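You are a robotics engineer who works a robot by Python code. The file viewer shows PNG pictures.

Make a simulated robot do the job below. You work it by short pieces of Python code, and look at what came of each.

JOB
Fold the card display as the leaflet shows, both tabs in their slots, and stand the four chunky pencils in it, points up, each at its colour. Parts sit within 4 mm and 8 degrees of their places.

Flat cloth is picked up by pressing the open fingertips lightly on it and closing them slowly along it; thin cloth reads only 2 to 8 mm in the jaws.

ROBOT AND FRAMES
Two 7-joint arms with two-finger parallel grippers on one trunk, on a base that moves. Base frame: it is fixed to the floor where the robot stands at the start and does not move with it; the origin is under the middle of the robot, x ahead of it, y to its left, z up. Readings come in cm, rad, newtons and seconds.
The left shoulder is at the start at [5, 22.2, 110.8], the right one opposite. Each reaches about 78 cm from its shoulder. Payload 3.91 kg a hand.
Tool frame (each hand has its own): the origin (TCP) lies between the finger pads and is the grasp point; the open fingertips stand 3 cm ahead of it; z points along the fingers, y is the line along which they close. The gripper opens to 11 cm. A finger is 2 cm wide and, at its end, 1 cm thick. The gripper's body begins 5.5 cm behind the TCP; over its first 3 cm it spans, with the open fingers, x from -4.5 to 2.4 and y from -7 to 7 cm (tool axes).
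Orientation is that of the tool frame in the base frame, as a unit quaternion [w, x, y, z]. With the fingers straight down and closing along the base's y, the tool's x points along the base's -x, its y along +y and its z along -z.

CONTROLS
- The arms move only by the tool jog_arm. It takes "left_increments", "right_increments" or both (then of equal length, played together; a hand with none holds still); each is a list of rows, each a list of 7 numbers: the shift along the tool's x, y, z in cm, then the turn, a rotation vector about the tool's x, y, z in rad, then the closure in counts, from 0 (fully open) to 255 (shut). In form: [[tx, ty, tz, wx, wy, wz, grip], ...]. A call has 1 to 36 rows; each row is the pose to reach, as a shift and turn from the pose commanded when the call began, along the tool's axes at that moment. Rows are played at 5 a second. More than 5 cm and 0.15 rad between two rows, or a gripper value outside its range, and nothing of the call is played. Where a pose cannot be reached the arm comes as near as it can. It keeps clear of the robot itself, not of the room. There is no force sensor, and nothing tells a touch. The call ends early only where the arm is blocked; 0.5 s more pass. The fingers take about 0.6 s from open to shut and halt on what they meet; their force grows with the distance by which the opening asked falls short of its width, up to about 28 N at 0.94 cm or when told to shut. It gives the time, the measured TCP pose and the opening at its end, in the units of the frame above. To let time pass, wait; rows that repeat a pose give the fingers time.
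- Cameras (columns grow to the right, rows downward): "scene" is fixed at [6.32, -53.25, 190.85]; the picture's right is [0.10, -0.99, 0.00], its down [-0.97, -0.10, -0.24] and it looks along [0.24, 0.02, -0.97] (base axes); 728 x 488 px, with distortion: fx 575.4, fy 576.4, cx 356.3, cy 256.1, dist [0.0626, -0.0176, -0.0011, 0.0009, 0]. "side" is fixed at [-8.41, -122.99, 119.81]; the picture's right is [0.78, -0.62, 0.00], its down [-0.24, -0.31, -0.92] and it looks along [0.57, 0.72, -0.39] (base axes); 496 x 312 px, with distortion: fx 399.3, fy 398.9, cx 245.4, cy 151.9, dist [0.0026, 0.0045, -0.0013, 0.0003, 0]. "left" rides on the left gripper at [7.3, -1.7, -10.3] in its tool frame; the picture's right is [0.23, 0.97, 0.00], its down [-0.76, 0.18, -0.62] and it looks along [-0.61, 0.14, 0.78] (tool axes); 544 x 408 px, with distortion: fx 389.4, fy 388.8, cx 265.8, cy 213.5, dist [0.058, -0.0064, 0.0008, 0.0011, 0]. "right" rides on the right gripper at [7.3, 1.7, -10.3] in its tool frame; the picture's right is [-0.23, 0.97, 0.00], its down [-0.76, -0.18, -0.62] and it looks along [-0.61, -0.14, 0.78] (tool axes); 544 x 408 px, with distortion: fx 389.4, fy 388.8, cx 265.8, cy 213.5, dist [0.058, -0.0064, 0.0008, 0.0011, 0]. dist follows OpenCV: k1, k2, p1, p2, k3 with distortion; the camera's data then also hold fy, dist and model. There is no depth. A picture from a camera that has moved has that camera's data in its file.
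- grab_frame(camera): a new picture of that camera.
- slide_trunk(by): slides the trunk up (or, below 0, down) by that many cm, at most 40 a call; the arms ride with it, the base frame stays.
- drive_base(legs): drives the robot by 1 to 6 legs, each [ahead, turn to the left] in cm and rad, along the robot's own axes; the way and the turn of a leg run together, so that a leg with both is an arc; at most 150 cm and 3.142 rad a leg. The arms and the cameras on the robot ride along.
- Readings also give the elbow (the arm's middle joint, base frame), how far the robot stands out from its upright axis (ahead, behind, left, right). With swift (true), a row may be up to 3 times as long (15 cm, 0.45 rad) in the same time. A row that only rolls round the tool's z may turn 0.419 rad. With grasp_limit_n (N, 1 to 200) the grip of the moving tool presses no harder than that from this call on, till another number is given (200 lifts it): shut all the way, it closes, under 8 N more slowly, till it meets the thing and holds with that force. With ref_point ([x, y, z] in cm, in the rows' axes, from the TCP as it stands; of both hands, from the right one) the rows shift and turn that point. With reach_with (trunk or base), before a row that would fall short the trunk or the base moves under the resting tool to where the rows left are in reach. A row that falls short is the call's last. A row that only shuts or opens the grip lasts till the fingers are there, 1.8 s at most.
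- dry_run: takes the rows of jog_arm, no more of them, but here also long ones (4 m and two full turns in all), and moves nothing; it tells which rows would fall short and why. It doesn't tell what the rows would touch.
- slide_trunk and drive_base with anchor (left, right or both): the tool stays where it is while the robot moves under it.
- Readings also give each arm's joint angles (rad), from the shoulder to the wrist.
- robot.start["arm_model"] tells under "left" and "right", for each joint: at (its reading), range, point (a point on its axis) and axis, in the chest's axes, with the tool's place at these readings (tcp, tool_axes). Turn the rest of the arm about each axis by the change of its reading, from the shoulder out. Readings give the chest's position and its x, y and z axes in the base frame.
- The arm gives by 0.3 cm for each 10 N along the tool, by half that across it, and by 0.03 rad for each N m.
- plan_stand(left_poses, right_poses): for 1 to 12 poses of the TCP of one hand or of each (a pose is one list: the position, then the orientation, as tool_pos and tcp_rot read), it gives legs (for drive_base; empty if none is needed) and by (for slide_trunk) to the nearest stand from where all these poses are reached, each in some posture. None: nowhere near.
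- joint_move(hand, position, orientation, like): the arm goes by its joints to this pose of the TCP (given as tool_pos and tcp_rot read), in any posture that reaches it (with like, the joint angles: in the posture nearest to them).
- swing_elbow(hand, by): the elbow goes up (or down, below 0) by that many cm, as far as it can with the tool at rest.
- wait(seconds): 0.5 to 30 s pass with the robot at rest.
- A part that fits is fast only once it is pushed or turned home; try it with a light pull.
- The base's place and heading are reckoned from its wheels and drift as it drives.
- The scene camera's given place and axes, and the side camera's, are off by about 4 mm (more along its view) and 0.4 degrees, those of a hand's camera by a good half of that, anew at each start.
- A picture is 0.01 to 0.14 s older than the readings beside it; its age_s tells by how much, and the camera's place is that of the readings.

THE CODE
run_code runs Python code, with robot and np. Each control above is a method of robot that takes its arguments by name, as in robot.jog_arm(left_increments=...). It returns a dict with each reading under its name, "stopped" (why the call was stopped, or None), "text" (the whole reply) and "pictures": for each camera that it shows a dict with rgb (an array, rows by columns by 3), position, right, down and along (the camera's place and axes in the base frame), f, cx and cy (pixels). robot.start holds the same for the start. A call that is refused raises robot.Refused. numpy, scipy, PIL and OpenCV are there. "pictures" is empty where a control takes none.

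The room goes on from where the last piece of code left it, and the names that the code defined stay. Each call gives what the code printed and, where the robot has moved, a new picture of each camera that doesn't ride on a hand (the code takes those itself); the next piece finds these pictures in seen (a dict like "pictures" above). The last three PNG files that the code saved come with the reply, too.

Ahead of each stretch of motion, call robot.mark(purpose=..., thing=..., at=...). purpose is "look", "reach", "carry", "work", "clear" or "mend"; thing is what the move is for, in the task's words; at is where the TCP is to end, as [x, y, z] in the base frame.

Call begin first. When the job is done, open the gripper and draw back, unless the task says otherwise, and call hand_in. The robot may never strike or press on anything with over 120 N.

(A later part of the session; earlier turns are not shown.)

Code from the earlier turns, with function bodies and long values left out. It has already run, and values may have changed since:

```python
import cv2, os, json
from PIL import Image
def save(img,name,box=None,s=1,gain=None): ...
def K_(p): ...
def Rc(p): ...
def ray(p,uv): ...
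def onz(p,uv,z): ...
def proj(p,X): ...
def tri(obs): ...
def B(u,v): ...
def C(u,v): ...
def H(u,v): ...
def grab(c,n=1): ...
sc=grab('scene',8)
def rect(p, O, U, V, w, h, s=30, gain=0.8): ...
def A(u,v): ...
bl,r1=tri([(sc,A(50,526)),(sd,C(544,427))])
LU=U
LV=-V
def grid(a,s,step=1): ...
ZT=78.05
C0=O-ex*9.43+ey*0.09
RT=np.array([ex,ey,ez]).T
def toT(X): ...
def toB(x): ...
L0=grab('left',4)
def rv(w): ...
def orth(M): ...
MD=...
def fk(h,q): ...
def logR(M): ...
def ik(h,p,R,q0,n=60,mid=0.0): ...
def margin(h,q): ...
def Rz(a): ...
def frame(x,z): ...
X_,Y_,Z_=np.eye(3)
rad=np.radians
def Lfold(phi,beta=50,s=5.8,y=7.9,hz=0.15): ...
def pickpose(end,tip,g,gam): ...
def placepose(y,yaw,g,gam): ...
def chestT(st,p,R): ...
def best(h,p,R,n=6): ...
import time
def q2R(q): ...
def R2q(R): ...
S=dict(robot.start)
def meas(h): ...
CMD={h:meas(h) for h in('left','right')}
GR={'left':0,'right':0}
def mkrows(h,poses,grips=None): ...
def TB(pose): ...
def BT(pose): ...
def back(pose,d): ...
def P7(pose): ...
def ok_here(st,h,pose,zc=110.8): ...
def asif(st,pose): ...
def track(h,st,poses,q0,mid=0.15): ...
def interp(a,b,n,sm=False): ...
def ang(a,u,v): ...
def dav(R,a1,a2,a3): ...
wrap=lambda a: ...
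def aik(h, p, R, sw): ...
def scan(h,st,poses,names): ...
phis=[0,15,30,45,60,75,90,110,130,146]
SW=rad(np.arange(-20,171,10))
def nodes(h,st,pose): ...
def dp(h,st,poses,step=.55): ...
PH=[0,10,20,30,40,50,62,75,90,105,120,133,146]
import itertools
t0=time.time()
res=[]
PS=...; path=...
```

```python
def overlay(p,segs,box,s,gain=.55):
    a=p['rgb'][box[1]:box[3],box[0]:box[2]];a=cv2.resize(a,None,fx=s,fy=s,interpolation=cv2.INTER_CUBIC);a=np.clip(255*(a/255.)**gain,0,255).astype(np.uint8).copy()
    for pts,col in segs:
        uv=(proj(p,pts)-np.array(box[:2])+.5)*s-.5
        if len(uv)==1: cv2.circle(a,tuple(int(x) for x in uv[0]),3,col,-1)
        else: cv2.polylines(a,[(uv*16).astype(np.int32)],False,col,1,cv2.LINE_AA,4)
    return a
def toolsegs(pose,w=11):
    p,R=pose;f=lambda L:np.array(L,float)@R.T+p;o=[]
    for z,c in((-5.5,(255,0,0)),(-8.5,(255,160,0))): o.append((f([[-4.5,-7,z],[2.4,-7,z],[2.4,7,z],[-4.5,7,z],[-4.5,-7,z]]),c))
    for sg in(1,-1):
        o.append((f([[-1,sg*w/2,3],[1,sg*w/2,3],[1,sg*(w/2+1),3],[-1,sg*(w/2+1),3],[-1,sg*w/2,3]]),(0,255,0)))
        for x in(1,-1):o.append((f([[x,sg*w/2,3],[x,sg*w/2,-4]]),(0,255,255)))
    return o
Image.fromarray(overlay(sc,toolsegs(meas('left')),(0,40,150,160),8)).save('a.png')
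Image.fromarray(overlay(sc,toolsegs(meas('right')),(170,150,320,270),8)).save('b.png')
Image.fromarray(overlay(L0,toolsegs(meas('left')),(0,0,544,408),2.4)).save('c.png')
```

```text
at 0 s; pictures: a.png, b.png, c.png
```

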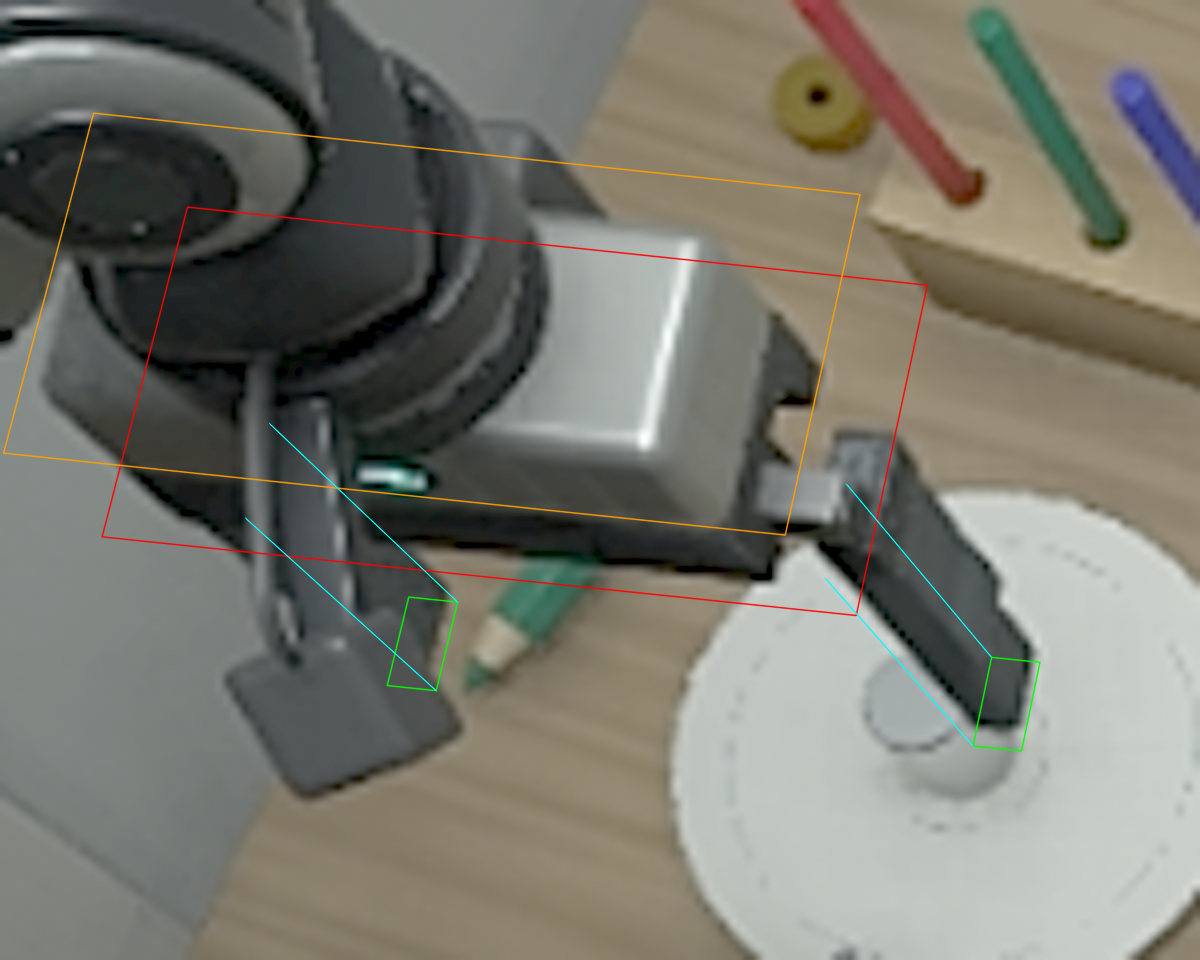

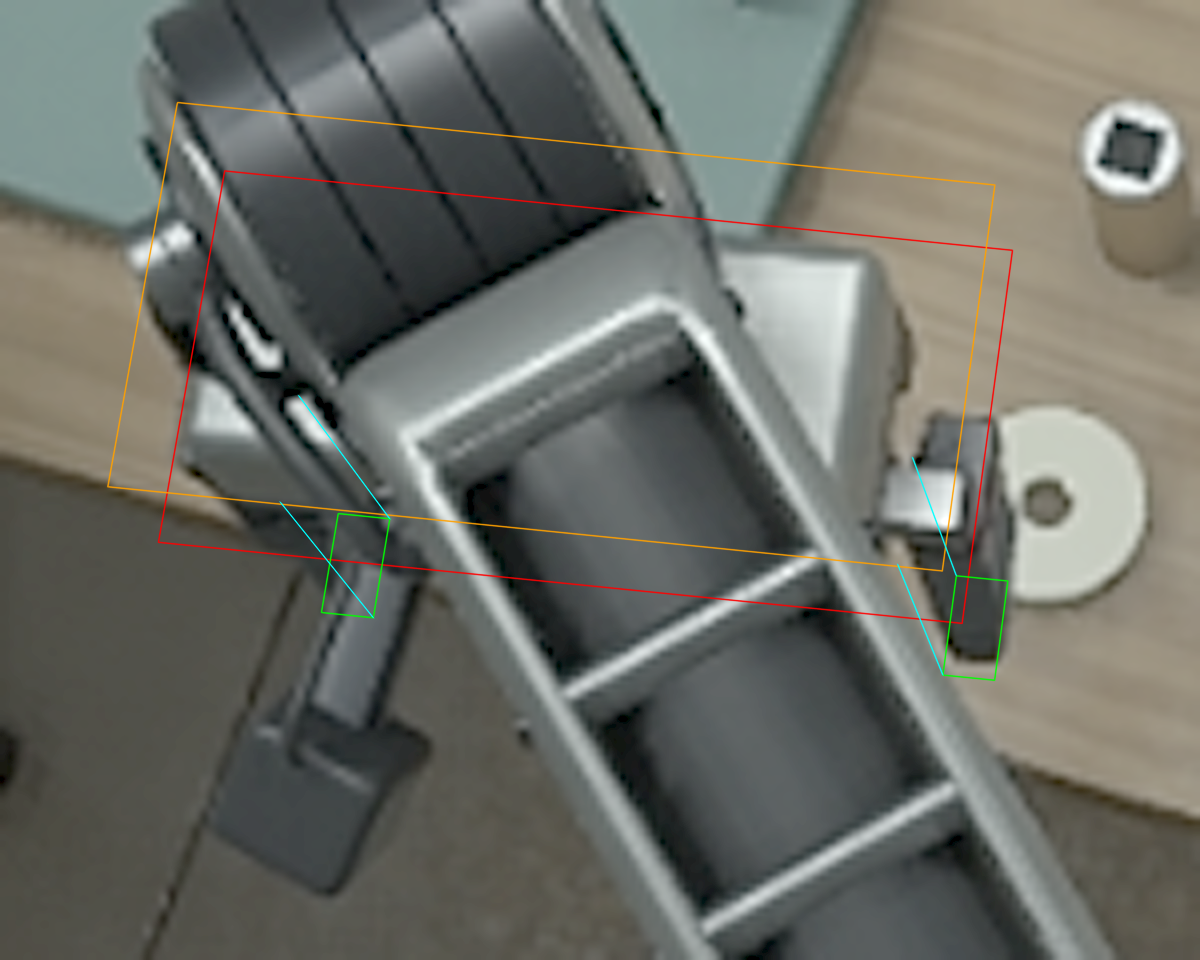

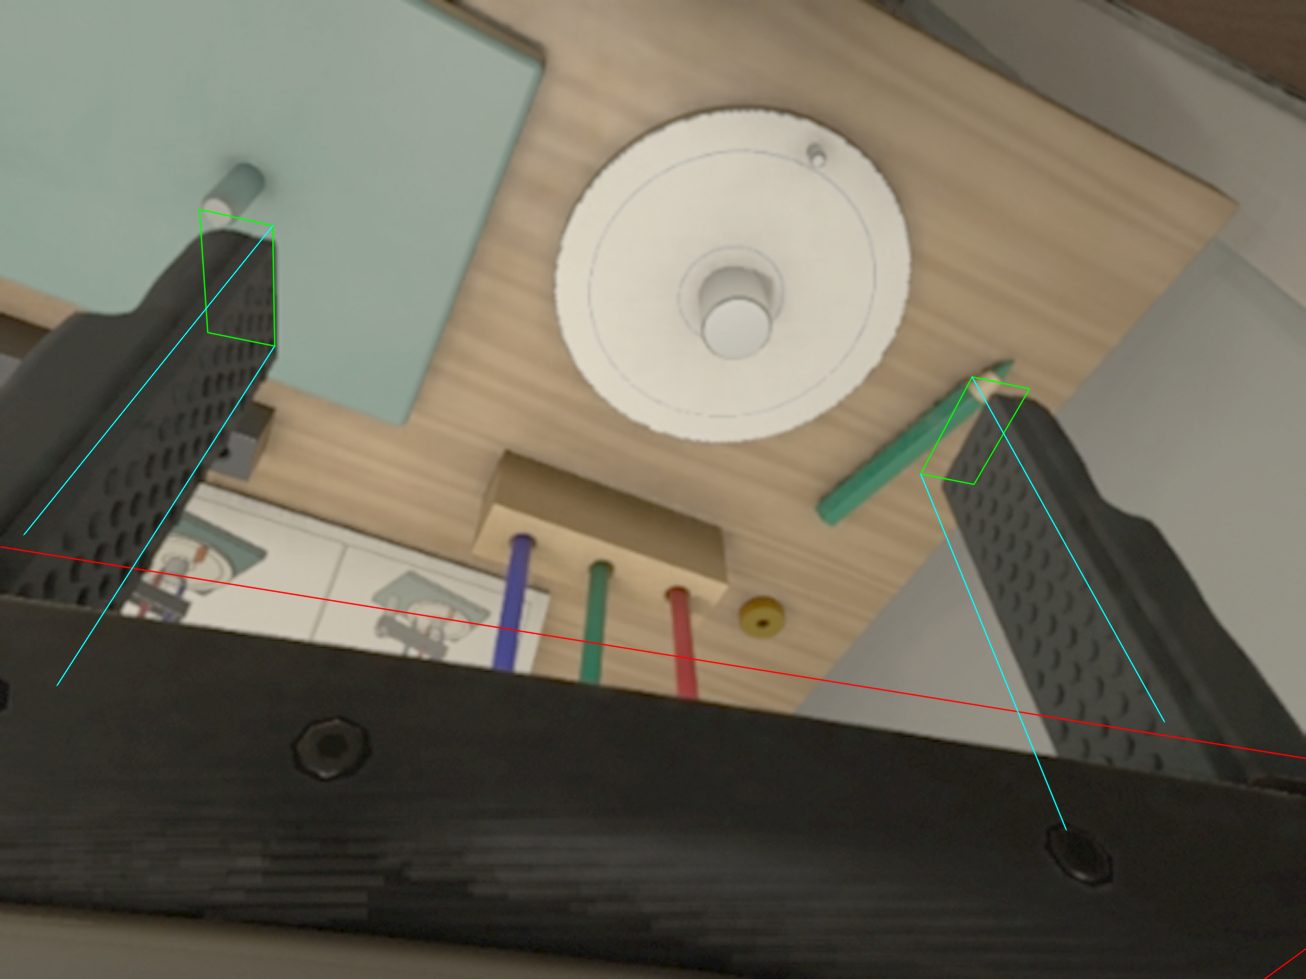

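```python
def Lf(a,**k): return Lfold(a,**{**dict(beta=42,s=6.0,y=7.7),**k})
PS=[back(Lf(0),4)]+[Lf(a) for a in PH]
Rg=(np.array([9.4,0,3.5]),frame(X_,-Z_))
t0=time.time();res=[]
for x,y,hd,z in itertools.product((-38,-41,-44),(10,15,20),(-5,-12,-19),(110,114,118)):
    st=(x,y,hd,z)
    if not nodes('left',st,PS[-1]): continue
    v,path=dp('left',st,PS,.65)
    D=lambda h,p:(lambda a:round(np.linalg.norm(a[0]-19*a[1][:,2]-MD[h]['pt'][1]),1))(chestT(st,*p))
    res.append((round(v,2),st,D('left',PS[-1]),D('right',Rg)))
res.sort(reverse=True);print(time.time()-t0,len(res))
for r_ in res[:22]:print(r_)
```

```text
49.0822479724884 64
(np.float64(0.39), (-44, 15, -19, 118), np.float64(57.7), np.float64(59.1))
(np.float64(0.35), (-44, 15, -12, 114), np.float64(58.2), np.float64(55.4))
(np.float64(0.34), (-38, 10, -5, 118), np.float64(56.4), np.float64(49.3))
(np.float64(0.34), (-41, 10, -12, 118), np.float64(56.6), np.float64(54.6))
(np.float64(0.34), (-44, 10, -19, 118), np.float64(57.0), np.float64(59.9))
(np.float64(0.3), (-41, 15, -12, 118), np.float64(57.4), np.float64(53.6))
(np.float64(0.3), (-41, 15, -19, 118), np.float64(55.1), np.float64(56.2))
(np.float64(0.3), (-41, 10, -5, 114), np.float64(57.2), np.float64(50.8))
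(np.float64(0.3), (-44, 10, -12, 114), np.float64(57.4), np.float64(56.3))
(np.float64(0.27), (-38, 10, -12, 118), np.float64(54.1), np.float64(51.9))
(np.float64(0.27), (-41, 10, -19, 118), np.float64(54.4), np.float64(57.1))
(np.float64(0.27), (-44, 10, -5, 110), np.float64(58.4), np.float64(52.8))
(np.float64(0.26), (-44, 15, -12, 110), np.float64(56.7), np.float64(54.5))
(np.float64(0.25), (-41, 15, -5, 110), np.float64(56.5), np.float64(48.9))
(np.float64(0.24), (-41, 15, -5, 114), np.float64(58.1), np.float64(49.8))
(np.float64(0.22), (-38, 10, -5, 114), np.float64(54.5), np.float64(48.0))
(np.float64(0.22), (-41, 10, -12, 114), np.float64(54.8), np.float64(53.5))
(np.float64(0.22), (-44, 10, -19, 114), np.float64(55.1), np.float64(58.9))
(np.float64(0.21), (-38, 10, -19, 118), np.float64(51.9), np.float64(54.4))
(np.float64(0.21), (-41, 20, -5, 110), np.float64(57.9), np.float64(48.4))
(np.float64(0.21), (-41, 15, -19, 114), np.float64(53.2), np.float64(55.1))
(np.float64(0.19), (-41, 10, -5, 110), np.float64(55.6), np.float64(49.9))
at 0 s; pictures: none, as the robot has not moved
```

```python
def fromchest(st,pc,Rr):
    Rb=Rz(rad(st[2]));return Rb@pc+np.array([st[0],st[1],st[3]-ZT]),Rb@Rr
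def dry(**k):
    r=robot.dry_run(**k);return r['text'].split('\n')[0][:330]
for st in [(-41,11,-12,116),(-39,10,-7,116),(-42,13,-13,115),(-41,12,-12,118)]:
    print(st,'L now in table frame',fromchest(st,CMD['left'][0]-[0,0,110.8],CMD['left'][1])[0],'R',fromchest(st,CMD['right'][0]-[0,0,110.8],CMD['right'][1])[0])
    pre=back(Lf(0),4)
    for via in ([(pre[0]+[4,8,8],Lf(20)[1])],[(pre[0]+[6,6,12],Lf(45)[1])],[]):
        ps=via+[pre]+[Lf(a) for a in list(range(0,146,12))+[146]]
        print('  ',len(via),dry(left_increments=mkrows('left',[asif(st,p) for p in ps])))
st=(-41,11,-12,116)
v,path=dp('left',st,PS,.65)
for a,n in zip(['pre']+PH,path): print(a,round(n[0],2),round(np.degrees(n[2])),n[1].round(2))
scan('left',st,PS,['pre']+PH)
```

```text
(-41, 11, -12, 116) L now in table frame [ 3.239 -3.321 32.71 ] R [-17.969 -29.412  36.04 ]
   1 every row is in reach
   1 every row is in reach
   0 every row is in reach
(-39, 10, -7, 116) L now in table frame [ 6.319 -0.411 32.71 ] R [-12.534 -28.25   36.04 ]
   1 every row is in reach
   1 every row is in reach
   0 every row is in reach
(-42, 13, -13, 115) L now in table frame [ 1.983 -2.091 31.71 ] R [-19.678 -27.807  35.04 ]
   1 every row is in reach
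   1 every row is in reach
   0 every row is in reach
(-41, 12, -12, 118) L now in table frame [ 3.239 -2.321 34.71 ] R [-17.969 -28.412  38.04 ]
   1 left hand would fall short: row 2, 3 (row 2: the arm would meet the robot's body; short by 2.0 cm and 0.052 rad; another posture of the arm reaches the last pose; with reach_with the robot looks for a place from which the rows are in reach)
   1 left hand would fall short: row 2, 3 (row 2: the arm would meet the robot's body; short by 1.4 cm and 0.07 rad; another posture of the arm reaches the last pose; with reach_with the robot looks for a place from which the rows are in reach)
   0 left hand would fall short: row 1, 2 (row 1: the arm would meet the robot's body; short by 1.5 cm and 0.07 rad; another posture of the arm reaches the last pose; with reach_with the robot looks for a place from which the rows are in reach)
pre 0.5 30 [-0.44  0.55 -0.66  1.83  0.47  0.44  1.27]
0 0.58 20 [-0.37  0.44 -0.62  1.78  0.32  0.35  1.38]
10 0.59 20 [-0.4   0.46 -0.59  1.93  0.58  0.13  1.26]
20 0.46 10 [-0.48  0.33 -0.41  2.05  0.89 -0.2   1.  ]
30 0.37 10 [-0.46  0.3  -0.36  2.14  0.63 -0.45  1.39]
40 0.31 10 [-0.4   0.25 -0.31  2.2   0.6  -0.7   1.58]
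50 0.29 20 [-0.26  0.36 -0.36  2.23  0.6  -0.86  1.88]
62 0.32 30 [-0.08  0.47 -0.41  2.2   0.73 -1.01  2.14]
75 0.41 30 [ 0.07  0.44 -0.37  2.1   0.92 -1.21  2.24]
90 0.58 30 [ 0.22  0.41 -0.36  1.93  1.11 -1.38  2.34]
105 0.5 30 [ 0.37  0.38 -0.36  1.7   1.28 -1.5   2.42]
120 0.4 30 [ 0.5   0.34 -0.39  1.42  1.43 -1.61  2.46]
133 0.31 30 [ 0.61  0.29 -0.42  1.14  1.53 -1.69  2.47]
146 0.29 40 [ 0.78  0.28 -0.62  0.77  1.76 -1.72  2.42]
   pre j6+ 1345566666665310......  j6- 13440.1566555310......  wrist [ 14.  19. -38.] D 39
     0 j6+ 234677777777431.......  j6- 2343.0476555431.......  wrist [ 17.  17. -38.] D 40
    10 j6+ ..0155555555421.......  j6- 134542544444421.......  wrist [ 17.  17. -34.] D 37
    20 j6+ 12344.444444431.......  j6- 1344441.1234431.......  wrist [ 18.  17. -31.] D 34
    30 j6+ 123331.023333310......  j6- 12333333.0233310......  wrist [ 20.  18. -27.] D 32
    40 j6+ 0233320...123320......  j6- 023333333.023320......  wrist [ 22.  18. -24.] D 30
    50 j6+ 012222210...0120......  j6- 0122222222.02220......  wrist [ 24.  19. -22.] D 29
    62 j6+ .12333333321...1......  j6- .1233333331.1331......  wrist [ 28.  19. -20.] D 30
    75 j6+ .12444444444440.......  j6- .124444444310.31......  wrist [ 32.  20. -18.] D 33
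    90 j6+ .0123455555555420.....  j6- .0123455554444420.....  wrist [ 37.  21. -17.] D 37
   105 j6+ ..012356788887420.....  j6- ..01235555556630......  wrist [ 43.  22. -18.] D 42
   120 j6+ ...01245678997531.....  j6- ...012455566531.......  wrist [ 48.  23. -20.] D 47
   133 j6+ ...012345567886420....  j6- ...012345565420.......  wrist [ 51.  24. -23.] D 52
   146 j6+ ...001223445556420....  j6- ...00122344421...0....  wrist [ 54.  25. -26.] D 56
at 0 s; pictures: scene, side
```

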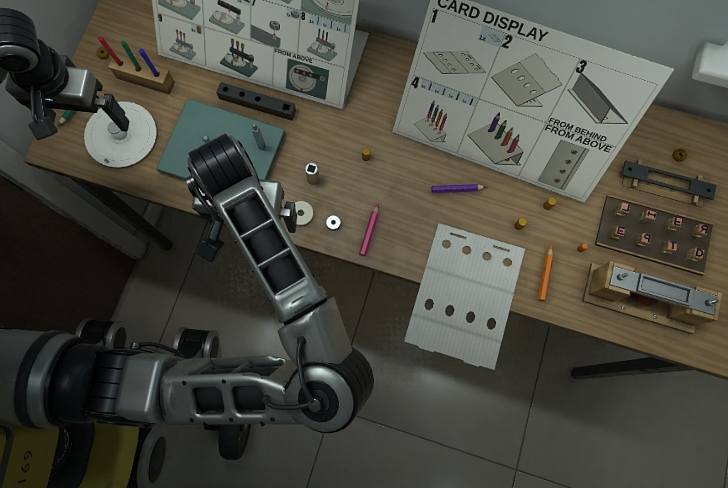

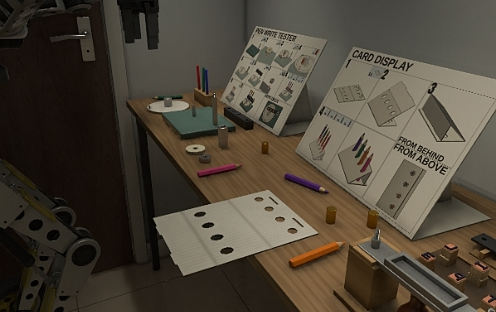

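```python
def upd(r,reset=()):
    for k,v in r.items():
        if k not in('pictures',): S[k]=v
    for h in reset: CMD[h]=meas(h)
    if r.get('stopped'): print('STOPPED',r['stopped'])
def stand():
    c=toT(S['chest position']);a=RT.T@np.array(S['chest axes'][0]);return (round(c[0],2),round(c[1],2),round(np.degrees(np.arctan2(a[1],a[0])),2),round(c[2]+ZT,2))
def legs_to(x,y,hd):
    s=stand();d=np.array([x-s[0],y-s[1]]);a=np.arctan2(d[1],d[0])
    return [[0,float(wrap(a-rad(s[2])))],[float(np.linalg.norm(d)),0],[0,float(wrap(rad(hd)-a))]]
lg=legs_to(-41,11,-12);print(stand(),lg)
robot.mark(purpose='reach',thing='card display',at=[float(v) for v in toB(Lf(0)[0])])
r=robot.slide_trunk(by=4.4);upd(r,('left','right'))
r=robot.drive_base(legs=lg);upd(r,('left','right'));print(r['text']);print(stand())
Lp=grab('left',3);Rp=grab('right',3)
save(Lp['rgb'],'a.png',None,2,0.8);save(Rp['rgb'],'b.png',None,2,0.8)
```

```text
(np.float64(-46.14), np.float64(65.07), np.float64(11.86), np.float64(110.79)) [[0, -1.6830152278865784], [54.313759766747864, 0], [0, 1.2665796683607313]]
time: 11.7
left_tool_pos: [34.95, -77.53, 109.95]
left_tcp_rot: [-0.001, 0.203, 0.979, 0.0]
left_grip_width: 10.98
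left_joint angles: [1.67, -0.023, -1.216, 1.161, 1.522, -1.934, 1.194]
left_elbow: [33.88, -50.52, 118.64]
right_tool_pos: [8.77, -98.95, 113.23]
right_tcp_rot: [0.0, 0.204, 0.979, -0.001]
right_grip_width: 11.01
right_joint angles: [-0.07, 1.895, 0.51, 2.065, -1.07, 1.773, -2.499]
right_elbow: [-18.92, -103.87, 125.6]
trunk travel left (down, up): [-39.4, 8.8]
robot x, y, heading: [-5.47, -55.08, -0.41]
stands out: [50.8, 29.3, 29.3, 57.2]
chest position: [-5.68, -54.78, 115.17]
chest axes: [[0.9167, -0.3995, 0.0], [0.3995, 0.9167, -0.0001], [0.0001, 0.0001, 1.0]]
(np.float64(-40.45), np.float64(10.3), np.float64(-11.68), np.float64(115.17))
at 12 s; pictures: scene, side, a.png, b.png
```

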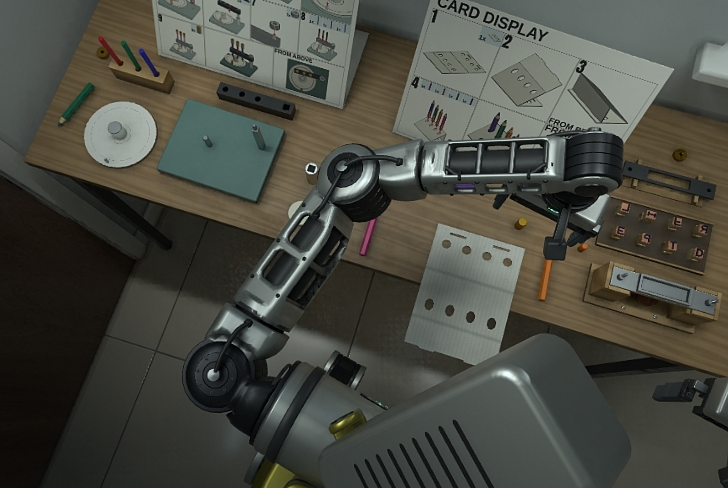

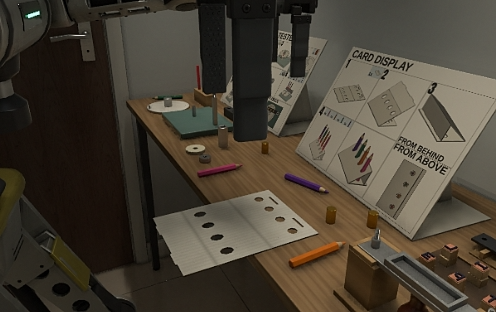

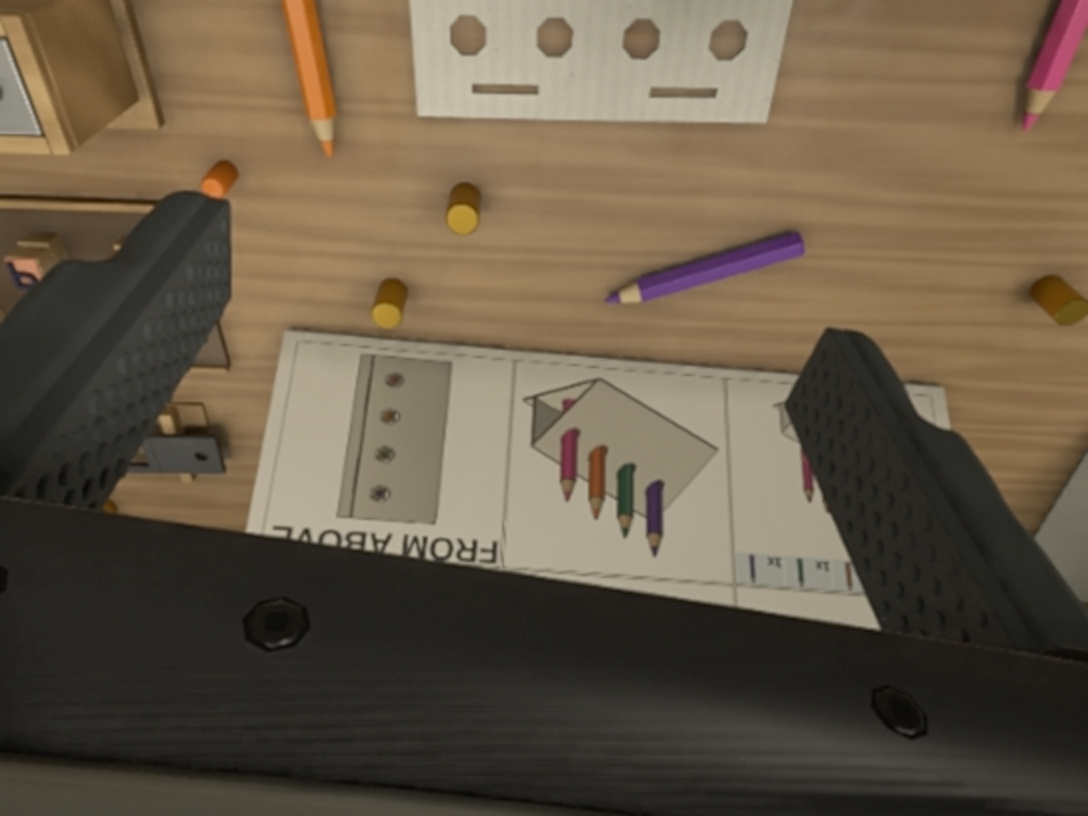

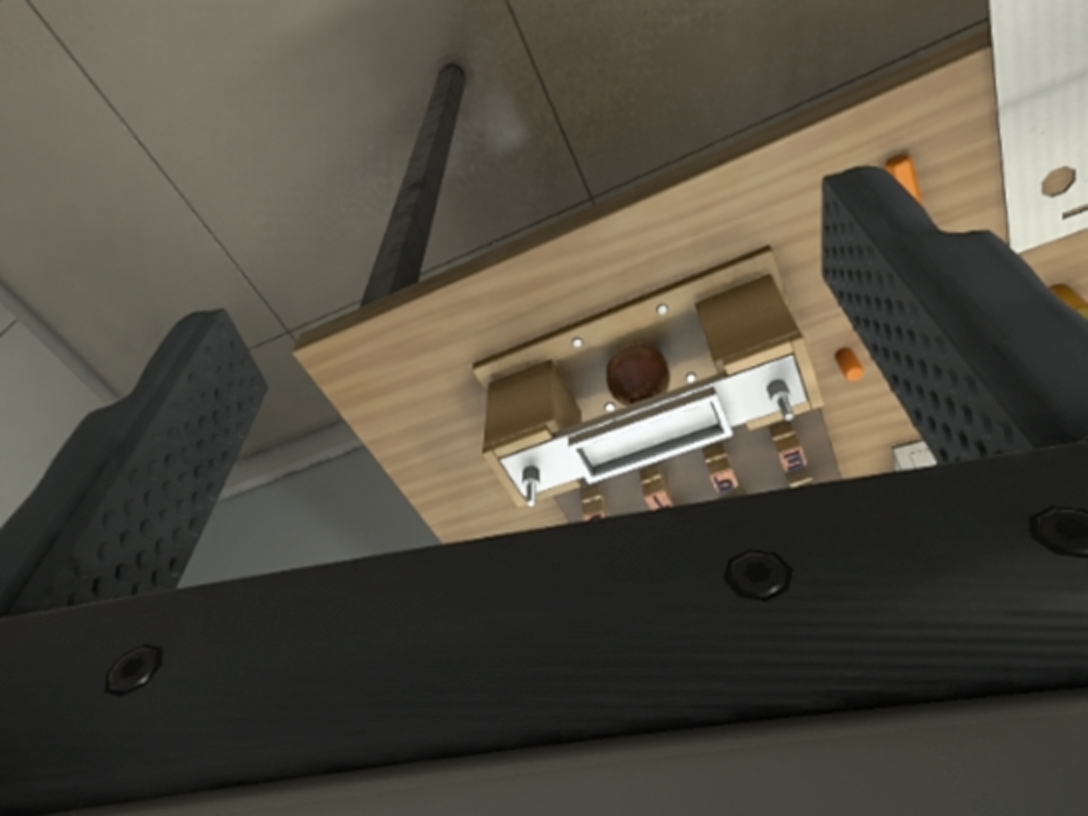

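```python
def rectT(p,x0,x1,y0,y1,z,s=40,gain=.8):
    # picture: up = +x, left = +y
    return rect(p,toB([x1,y1,z]),-RT[:,1],-RT[:,0],y1-y0,x1-x0,s,gain)
CARD={'cL':(9.6,9),'cR':(9.6,-9),'h1':(5.8,6.3),'h2':(5.8,2.1),'h3':(5.8,-2.1),'h4':(5.8,-6.3),'s1':(8.22,4.5),'s2':(8.22,-4.5)}
obs={'cL':H(767,123),'cR':H(419,117),'h1':H(728,40),'h2':H(641,38),'h3':H(555,37),'h4':H(468,35),'s1':H(683,92),'s2':H(505,89)}
for k,uv in obs.items(): print(k,toT(onz(Lp,uv,ZT+.3)),CARD[k])
for k,uv in {'cR':H(1010,253),'h4':H(1058,181)}.items(): print(k,toT(onz(Rp,uv,ZT+.3)),tri([(Lp,obs[k]),(Rp,uv)]),toT(tri([(Lp,obs[k]),(Rp,uv)])[0]))
Image.fromarray(grid(rectT(Lp,2,22,-16,14,.3),40)).save('a.png')
save(Lp['rgb'],'b.png',(190,0,410,90),6)
```

```text
cL [9.06  8.662 0.3  ] (9.6, 9)
cR [ 9.15  -9.396  0.3  ] (9.6, -9)
h1 [5.219 5.902 0.3  ] (5.8, 6.3)
h2 [5.198 1.667 0.3  ] (5.8, 2.1)
h3 [ 5.241 -2.52   0.3  ] (5.8, -2.1)
h4 [ 5.263 -6.752  0.3  ] (5.8, -6.3)
s1 [7.616 4.088 0.3  ] (8.22, 4.5)
s2 [ 7.665 -4.946  0.3  ] (8.22, -4.5)
cR [ 8.562 -9.476  0.3  ] (array([ 38.832, -84.21 ,  77.778]), [0.19, 0.19]) [ 9.162 -9.348 -0.272]
h4 [ 4.891 -6.747  0.3  ] (array([ 35.518, -80.791,  78.038]), [0.14, 0.14]) [ 5.216 -6.683 -0.012]
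at 12 s; pictures: a.png, b.png
```

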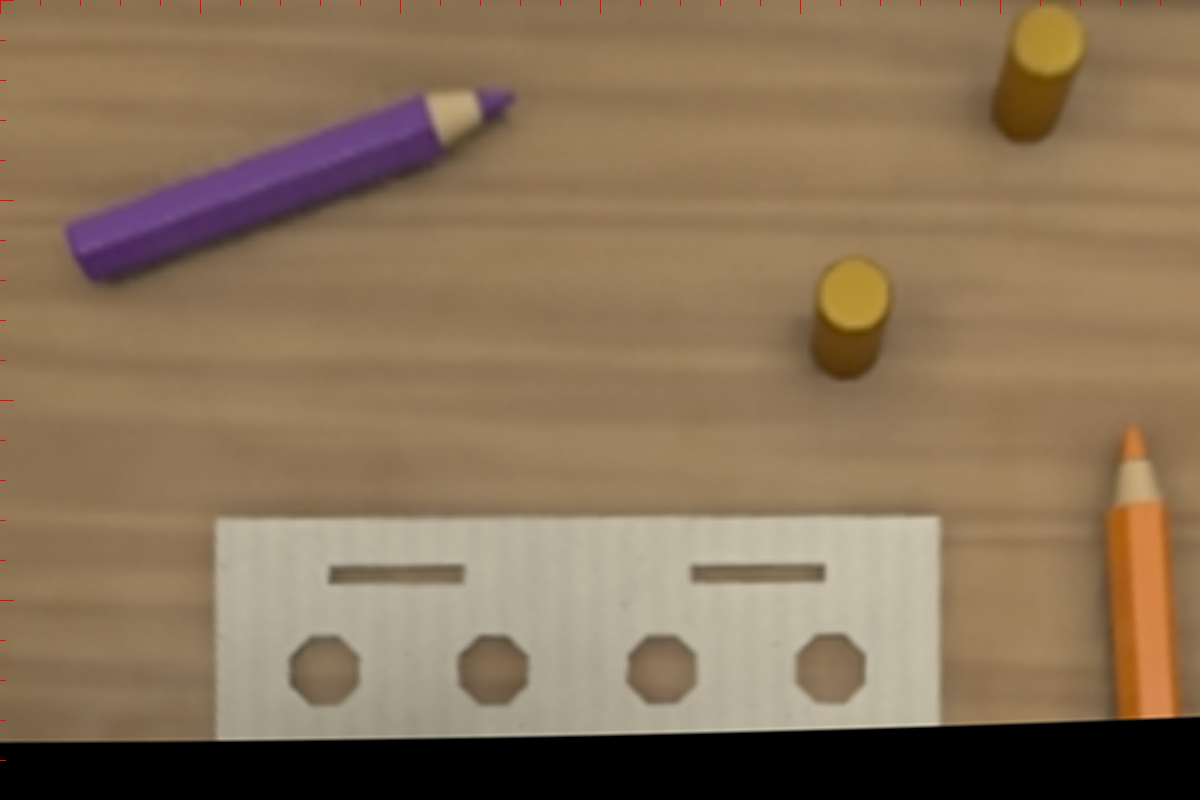

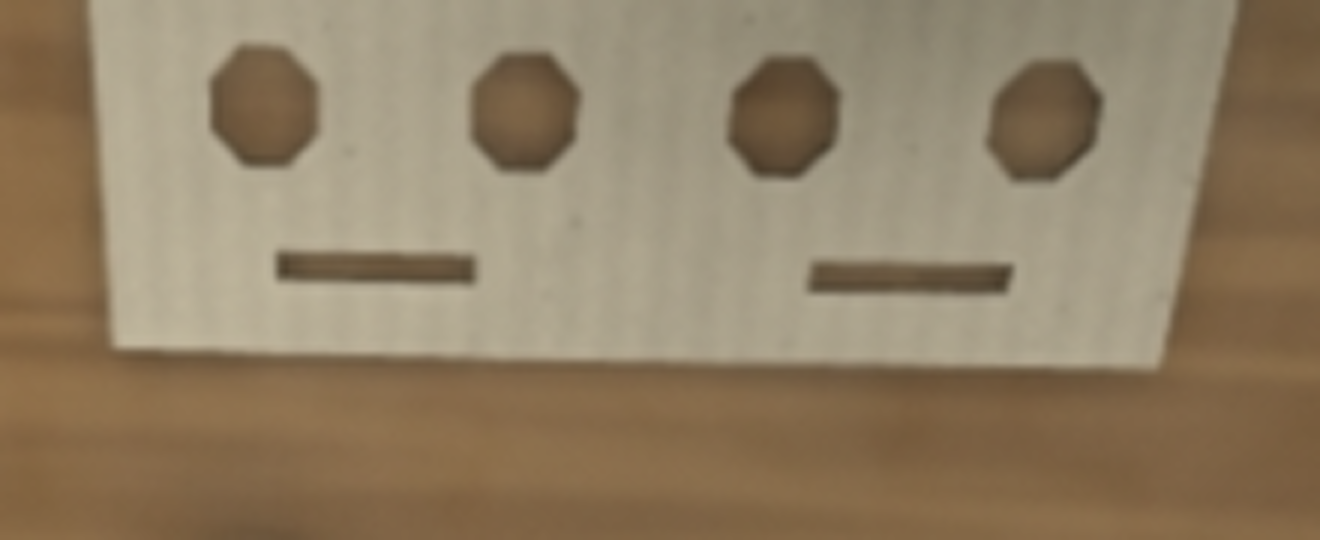

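```python
C00=C0.copy();RT0=RT.copy()
def camT(p,C=None,R=None):
    C=C0 if C is None else C;R=RT if R is None else R;q=dict(p)
    q['position']=R.T@(np.array(p['position'])-C)
    for k in('right','down','along'): q[k]=R.T@np.array(p[k])
    return q
def fixT(p): return camT(p,C00,RT0)
VIEWS=[]
def look(h,n=3,tag=None):
    p=grab(h,n);p['tool']=meas(h);p['hand']=h;p['tag']=tag;p['grip']=S[h+'_grip_width'];VIEWS.append(p);return p
for h,p in(('left',Lp),('right',Rp)): p.update(tool=meas(h),hand=h,tag='arrive',grip=11);VIEWS.append(p)
C0=toB([-0.55,-0.41,-0.2]);RT=RT@Rz(rad(.2));ZT=C0[2]
def ss(t): t=np.clip(t,0,1);return t*t*(3-2*t)
def bez(P_,t):
    P_=[np.array(p,float) for p in P_]
    while len(P_)>1: P_=[a+(b-a)*t for a,b in zip(P_[:-1],P_[1:])]
    return P_[0]
def trap(t,a=.25):
    t=float(np.clip(t,0,1));v=1/(1-a)
    return v*t*t/(2*a) if t<a else (1-v*(1-t)**2/(2*a) if t>1-a else v*(t-a/2))
def curve(a,ctrl,b,n,tp=(0,1),tr=(0,1),w=None):
    w=logR(a[1].T@b[1]) if w is None else w;out=[]
    for i in range(1,n+1):
        t=i/n;out.append((bez([a[0],*ctrl,b[0]],trap((t-tp[0])/(tp[1]-tp[0]))),a[1]@rv(w*trap((t-tr[0])/(tr[1]-tr[0])))))
    return out
def steps(h,ps):
    a=[BT(CMD[h])]+list(ps)
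    return round(max(np.linalg.norm(x[0]-y[0]) for x,y in zip(a,a[1:])),2),round(max(np.linalg.norm(logR(x[1].T@y[1])) for x,y in zip(a,a[1:])),3)
def handpts(h,pose,w):
    sg=-1 if h=='left' else 1;L=[]
    for z in np.linspace(3,-5.5,6):
        for x in(-1,1):
            for y in(w/2,w/2+(1 if z>.5 else 1.5)): L+=[[x,y,z],[x,-y,z]]
    for z in(-5.5,-8.5,-12):
        for x in(-2.4,2.4):
            for y in(-5.3,-2.5,0,2.5,5.3): L.append([x,y,z])
        for y in(-2.5,2.5): L.append([-4.5,y,z])
    for z in(-15,-19,-22):
        for a in np.arange(8)*np.pi/4: L.append([5*np.cos(a),5*np.sin(a),z])
    for d in itertools.product((-2,2),(-2.2,2.2),(-2.5,1)): L.append(np.array([7.3,1.7*sg,-10.3])+d)
    return np.array(L,float)@pose[1].T+pose[0]
def boxd(Pn,lo,hi): return np.linalg.norm(np.maximum(0,np.maximum(np.array(lo)-Pn,Pn-np.array(hi))),axis=1).min()
OBS={'table':((-3.6,-52,-3),(48,95,0)),'card':((-15.9,-9,0),(9.6,9,.3)),'fixture':((2,-47,0),(12,-21.5,11)),'y1':((13.3,-7.6,0),(15.5,-5.4,3.2)),'y2':((19.3,-12,0),(21.5,-9.8,3.2)),'wall':((-100,98.5,-80),(60,120,200))}
def clear(h,ps,w,obs=None):
    o={k:round(min(boxd(handpts(h,p,w),*b) for p in ps),2) for k,b in (obs or OBS).items()}
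    # leaflet plane
    a=RT0.T@(bl-C00);nrm=RT0.T@np.cross(LU,-LV);nrm*=-np.sign(nrm[0])
    o['leaflet']=round(min(((handpts(h,p,w)-a)@nrm).min() for p in ps),1)
    return o
def g2c(w): return float(np.clip(255*(1-w/11),0,255))
def args(L=None,R=None,gl=None,gr=None):
    k={}
    if L is not None:k['left_increments']=mkrows('left',[TB(p) for p in L],gl)
    if R is not None:k['right_increments']=mkrows('right',[TB(p) for p in R],gr)
    return k
def go(L=None,R=None,gl=None,gr=None,**kw):
    k=args(L,R,gl,gr);r=robot.jog_arm(**k,**kw);upd(r)
    for h,ps in(('left',L),('right',R)):
        if ps is None: continue
        CMD[h]=TB(ps[-1]);GR[h]=k[h+'_increments'][-1][6];m=BT(meas(h))
        print(h,'at',m[0].round(2),'err',(m[0]-ps[-1][0]).round(2),'rot err',logR(m[1]@ps[-1][1].T).round(3),'w',S[h+'_grip_width'],'q',S[h+'_joint angles'],'elbow',toT(S[h+'_elbow']).round(0))
    ex_=[k for k in r if k not in robot.start and k not in('age_s',)]
    for k in ex_: print(k,r[k])
    print('t',S['time'],'chest',S['chest position']);return r
def mark(purpose,thing,pose): robot.mark(purpose=purpose,thing=thing,at=[round(float(v),1) for v in toB(pose[0])])
pre=back(Lf(0),5);a=BT(CMD['left']);N=26
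PL=curve(a,[(-6,10,24),pre[0]+[0,2,12]],pre,N,tr=(0,.85))
Rh=(np.array([8,0,23.]),frame(X_,-Z_));b=BT(CMD['right'])
PR=curve(b,[(0,-22,32)],Rh,N,tp=(.2,1))
print(a[0],b[0],steps('left',PL),steps('right',PR),clear('left',PL,8),clear('right',PR,8))
print(dry(**args(PL,PR)))
```

```text
[ 4.529 -3.214 32.1  ] [-16.78  -29.485  35.38 ] (np.float64(2.51), np.float64(0.107)) (np.float64(2.94), np.float64(0.15)) {'table': np.float64(4.76), 'card': np.float64(2.18), 'fixture': np.float64(22.43), 'y1': np.float64(26.16), 'y2': np.float64(29.85), 'wall': np.float64(64.52), 'leaflet': np.float64(26.9)} {'table': np.float64(20.0), 'card': np.float64(19.7), 'fixture': np.float64(14.69), 'y1': np.float64(17.35), 'y2': np.float64(20.28), 'wall': np.float64(93.0), 'leaflet': np.float64(21.3)}
left hand would fall short: row 12, 13, 14, 15, 16, 17, 18, 19, 20, 21, 22, 23, 24, 25 (row 12: joint 4 at its end (1 is at the shoulder); short by 2.3 cm and 0.105 rad; another posture of the arm reaches the last pose; with reach_with the robot looks for a place from which the rows are in reach)
at 12 s; pictures: scene, side
```

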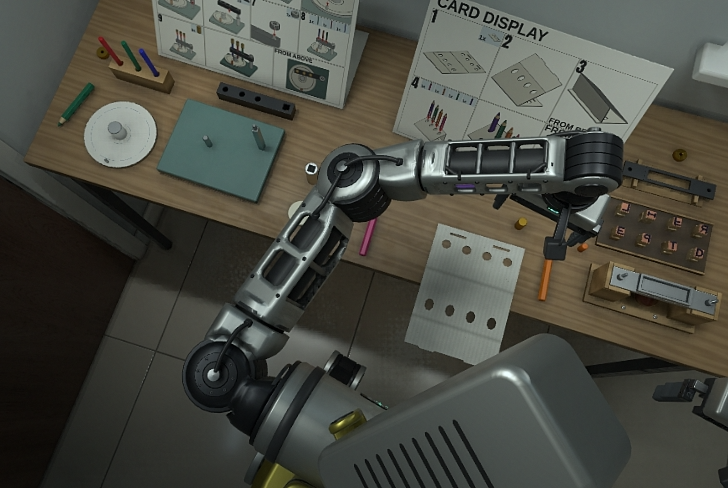

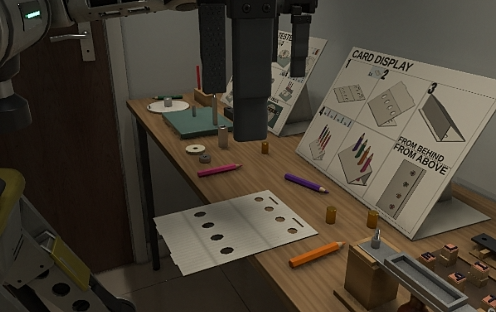

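```python
def wd(h,ps):
    st=stand();sh=fromchest(st,MD[h]['pt'][1],np.eye(3))[0];d=[np.linalg.norm(p-19*R[:,2]-sh) for p,R in ps];return round(min(d),1),round(max(d),1)
N=28;cands=[]
for c1 in [(6,2,20),(8,6,16),(4,0,14)]:
  for c2 in [(-4,13,10),(-8,14,8),(-10,14,9),(-2,15,6)]:
    for tr in [(0,1),(.1,1),(0,.9)]:
        PL=curve(a,[c1,c2],pre,N,tr=tr);c=clear('left',PL,7);cands.append((wd('left',PL)[0],c['table'],c['card'],c1,c2,tr))
for c in sorted([c for c in cands if min(c[1:3])>1.8],reverse=True)[:8]:print(c)
```

```text
(np.float64(25.8), np.float64(2.33), np.float64(1.87), (6, 2, 20), (-8, 14, 8), (0, 1))
(np.float64(25.6), np.float64(2.63), np.float64(2.15), (8, 6, 16), (-10, 14, 9), (0, 1))
(np.float64(25.6), np.float64(2.41), np.float64(2.1), (6, 2, 20), (-8, 14, 8), (0.1, 1))
(np.float64(25.5), np.float64(3.0), np.float64(1.85), (4, 0, 14), (-10, 14, 9), (0.1, 1))
(np.float64(25.4), np.float64(2.68), np.float64(2.38), (8, 6, 16), (-10, 14, 9), (0.1, 1))
(np.float64(24.9), np.float64(3.21), np.float64(1.89), (6, 2, 20), (-10, 14, 9), (0, 1))
(np.float64(24.7), np.float64(3.28), np.float64(2.11), (6, 2, 20), (-10, 14, 9), (0.1, 1))
at 12 s; pictures: none, as the robot has not moved
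```

```python
N=28
PL=curve(a,[(8,8,17),(-10,15,9)],pre,N,tr=(.05,1));PR=curve(b,[(0,-22,32)],Rh,N,tp=(.25,1))
gl=[g2c(11-7*ss((i+1)/N*1.5)) for i in range(N)];gr=[255*ss((i+1)/N*1.3) for i in range(N)]
print(steps('left',PL),steps('right',PR),wd('left',PL),clear('left',PL,5))
print('min hand-hand',min(np.linalg.norm(handpts('left',p,5)[:,None]-handpts('right',q,5)[None],axis=2).min() for p,q in zip(PL,PR)))
d1=dry(**args(PL,PR,gl,gr));print(d1)
d2=dry(**args(PL[2::3]+[pre]+[Lf(x) for x in list(range(0,146,10))+[146]]));print(d2)
if d1.startswith('every') and d2.startswith('every'):
    mark('reach','card display',pre);go(PL,PR,gl,gr)
    Lp=look('left',3,'pre');Rp=look('right',3,'pre')
    save(Lp['rgb'],'a.png',None,2,0.8);save(Rp['rgb'],'b.png',None,2,0.8)
```

```text
(np.float64(2.31), np.float64(0.089)) (np.float64(2.91), np.float64(0.14)) (np.float64(25.1), np.float64(51.1)) {'table': np.float64(3.24), 'card': np.float64(2.31), 'fixture': np.float64(22.61), 'y1': np.float64(19.17), 'y2': np.float64(24.48), 'wall': np.float64(64.53), 'leaflet': np.float64(25.5)}
min hand-hand 21.344268143530158
right hand would fall short: row 21, 22, 23, 24, 25, 26, 27, 28 (row 21: joint 1, 2 at its end (1 is at the shoulder); short by 1.0 cm and 0.052 rad; no clear posture reaches the last pose from here; it does with the base 10.0 cm ahead and 0.0 to the left and the trunk moved by -30.0; with reach_with the robot looks for a place 
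every row is in reach
at 12 s; pictures: scene, side
```

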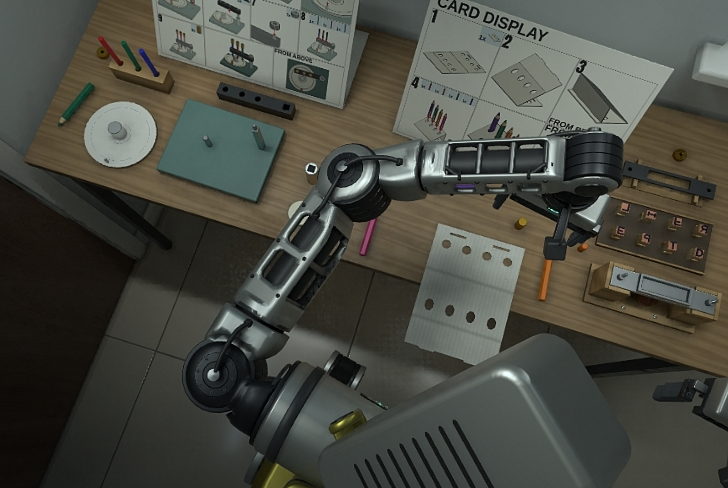

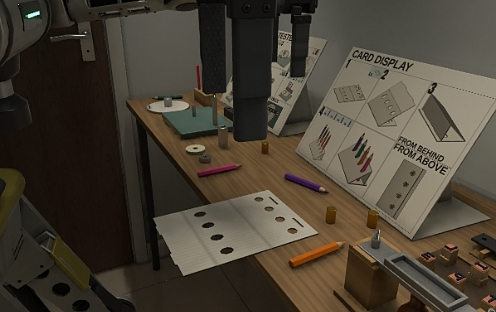

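```python
d1=dry(**args(PL,None,gl));print(d1)
if d1.startswith('every'):
    mark('reach','card display',pre);go(PL,None,gl)
    Lp=look('left',3,'pre');save(Lp['rgb'],'a.png',None,2,0.8)
st=stand()
scan('right',st,[Rh,(np.array([4.7,0,15.6]),Rh[1]),Rg],['hover','touch','guide'])
q0=np.array(S['right_joint angles'])
for sw in (60,80,100):
  for q,e,w in aik('right',*chestT(st,*Rh),rad(sw)):
    path=[fromchest(st,*fk('right',q0+(q-q0)*t)[:2]) for t in np.linspace(0,1,7)]
    print(sw,q.round(2),round(margin('right',q),2),[tuple(p[0].round(0).astype(int).tolist()) for p in path])
```

```text
every row is in reach
left at [-11.36  13.76   0.17] err [-0.01  0.12  0.02] rot err [ 0.003 -0.003 -0.001] w 4.05 q [-0.716, 0.103, -0.159, 1.874, -0.878, 0.592, 2.323] elbow [-47.  38.  14.]
left joints allow a turn about the tool's z of [0.698, -2.269]
t 17.5 chest [-5.69, -54.81, 115.15]
 hover j6+ .........0123455421...  j6- .........0123455421...  wrist [49. -1.  5.] D 49
 touch j6+ ........01234564320...  j6- ........01234564320...  wrist [46. -1. -3.] D 46
 guide j6+ .....0223444444421....  j6- ..0012223444444421....  wrist [ 50.  -0. -15.] D 53
60 [ 1.35  0.1  -1.06  1.29 -1.94  1.96  0.85] 0.05 [(-17, -30, 35), (-16, -35, 31), (-12, -35, 25), (-6, -30, 20), (1, -21, 18), (6, -10, 20), (8, 0, 23)]
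60 [ 1.35  0.1  -1.06  1.29  1.2  -1.96 -2.29] 0.05 [(-17, -30, 35), (-8, -25, 40), (1, -32, 48), (10, -39, 44), (20, -32, 32), (19, -13, 23), (8, 0, 23)]
80 [ 1.55  0.17 -1.37  1.29 -1.65  1.75  0.9 ] 0.25 [(-17, -30, 35), (-15, -34, 31), (-11, -33, 26), (-5, -27, 21), (1, -17, 20), (5, -8, 21), (8, 0, 23)]
80 [ 1.55  0.17 -1.37  1.29  1.49 -1.75 -2.24] 0.25 [(-17, -30, 35), (-9, -24, 40), (0, -30, 48), (11, -35, 45), (21, -26, 33), (19, -9, 25), (8, 0, 23)]
100 [ 1.75  0.18 -1.69  1.29 -1.37  1.54  0.89] 0.47 [(-17, -30, 35), (-15, -33, 31), (-10, -31, 26), (-4, -23, 22), (2, -13, 22), (5, -4, 22), (8, 0, 23)]
100 [ 1.75  0.18 -1.69  1.29  1.77 -1.54 -2.25] 0.47 [(-17, -30, 35), (-9, -24, 39), (0, -28, 47), (12, -31, 45), (21, -20, 35), (19, -5, 26), (8, 0, 23)]
at 18 s; pictures: scene, side, a.png
```

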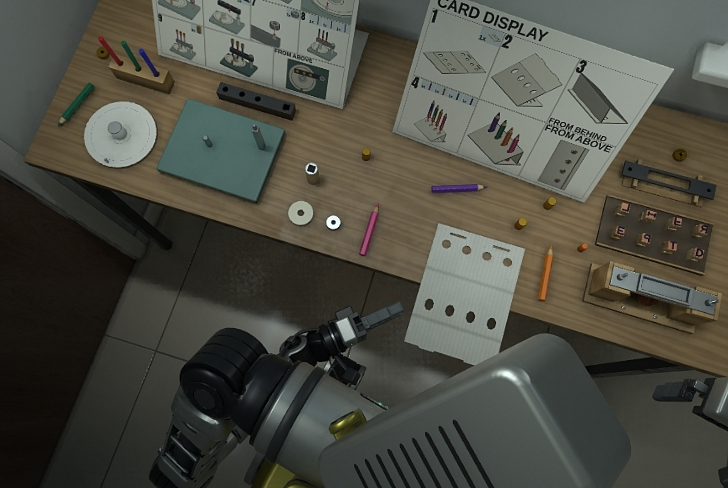

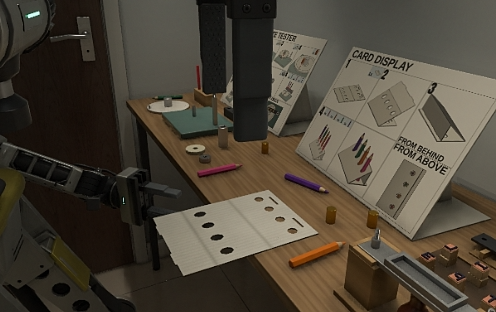

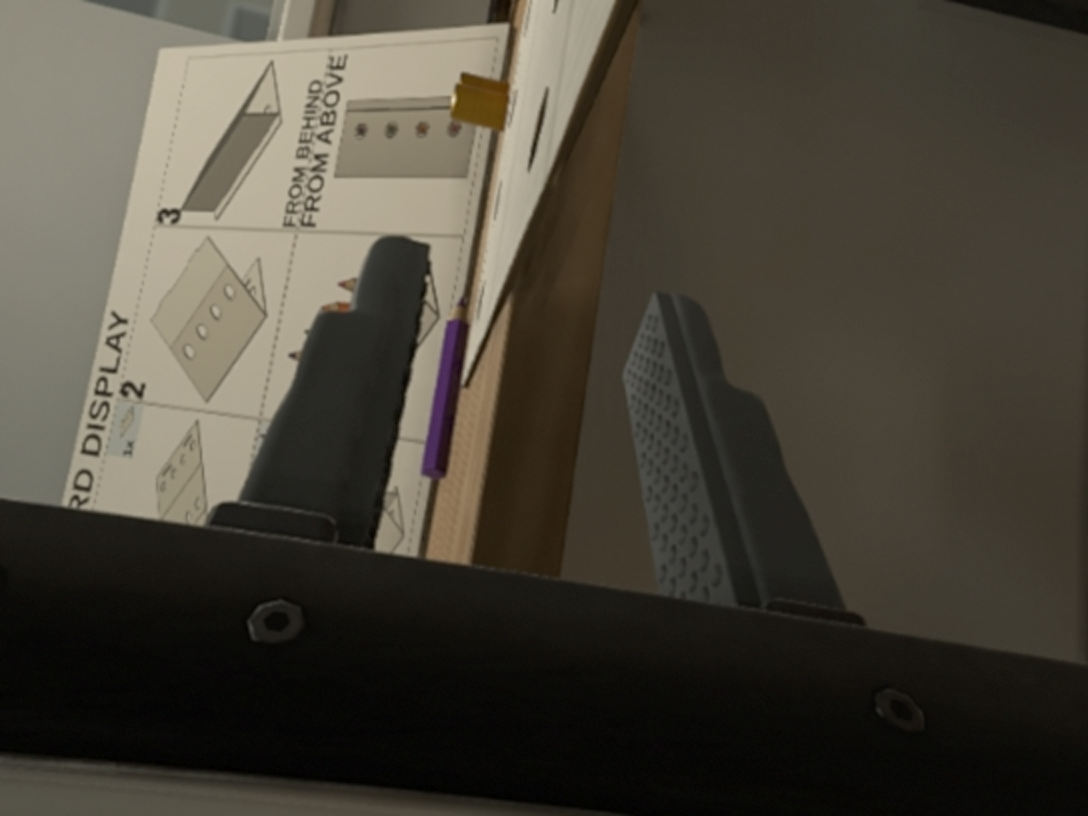

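```python
def jmove(h,pose,like):
    p=TB(pose);r=robot.joint_move(hand=h,position=[float(v) for v in p[0]],orientation=R2q(p[1]),like=[float(v) for v in like]);upd(r);CMD[h]=p
    m=BT(meas(h));print(h,'at',m[0].round(2),'err',(m[0]-pose[0]).round(2),logR(m[1]@pose[1].T).round(3),S[h+'_joint angles'],'elbow',toT(S[h+'_elbow']).round(0),'t',S['time'],S['chest position'])
mark('reach','card display',Rh)
jmove('right',Rh,[1.75,0.18,-1.69,1.29,-1.37,1.54,0.89])
Rp=look('right',4,'hover');Lp=look('left',4,'pre')
save(Rp['rgb'],'a.png',None,2,0.8)
Image.fromarray(grid(rectT(Rp,-18,12,-12,18,.3),40)).save('b.png')
```

```text
right at [ 7.96  0.05 23.02] err [-0.04  0.05  0.02] [-0.004 -0.     0.003] [1.735, 0.176, -1.662, 1.285, -1.4, 1.56, 0.892] elbow [-12. -21.  42.] t 21.9 [-5.68, -54.79, 115.18]
at 22 s; pictures: scene, side, a.png, b.png
```

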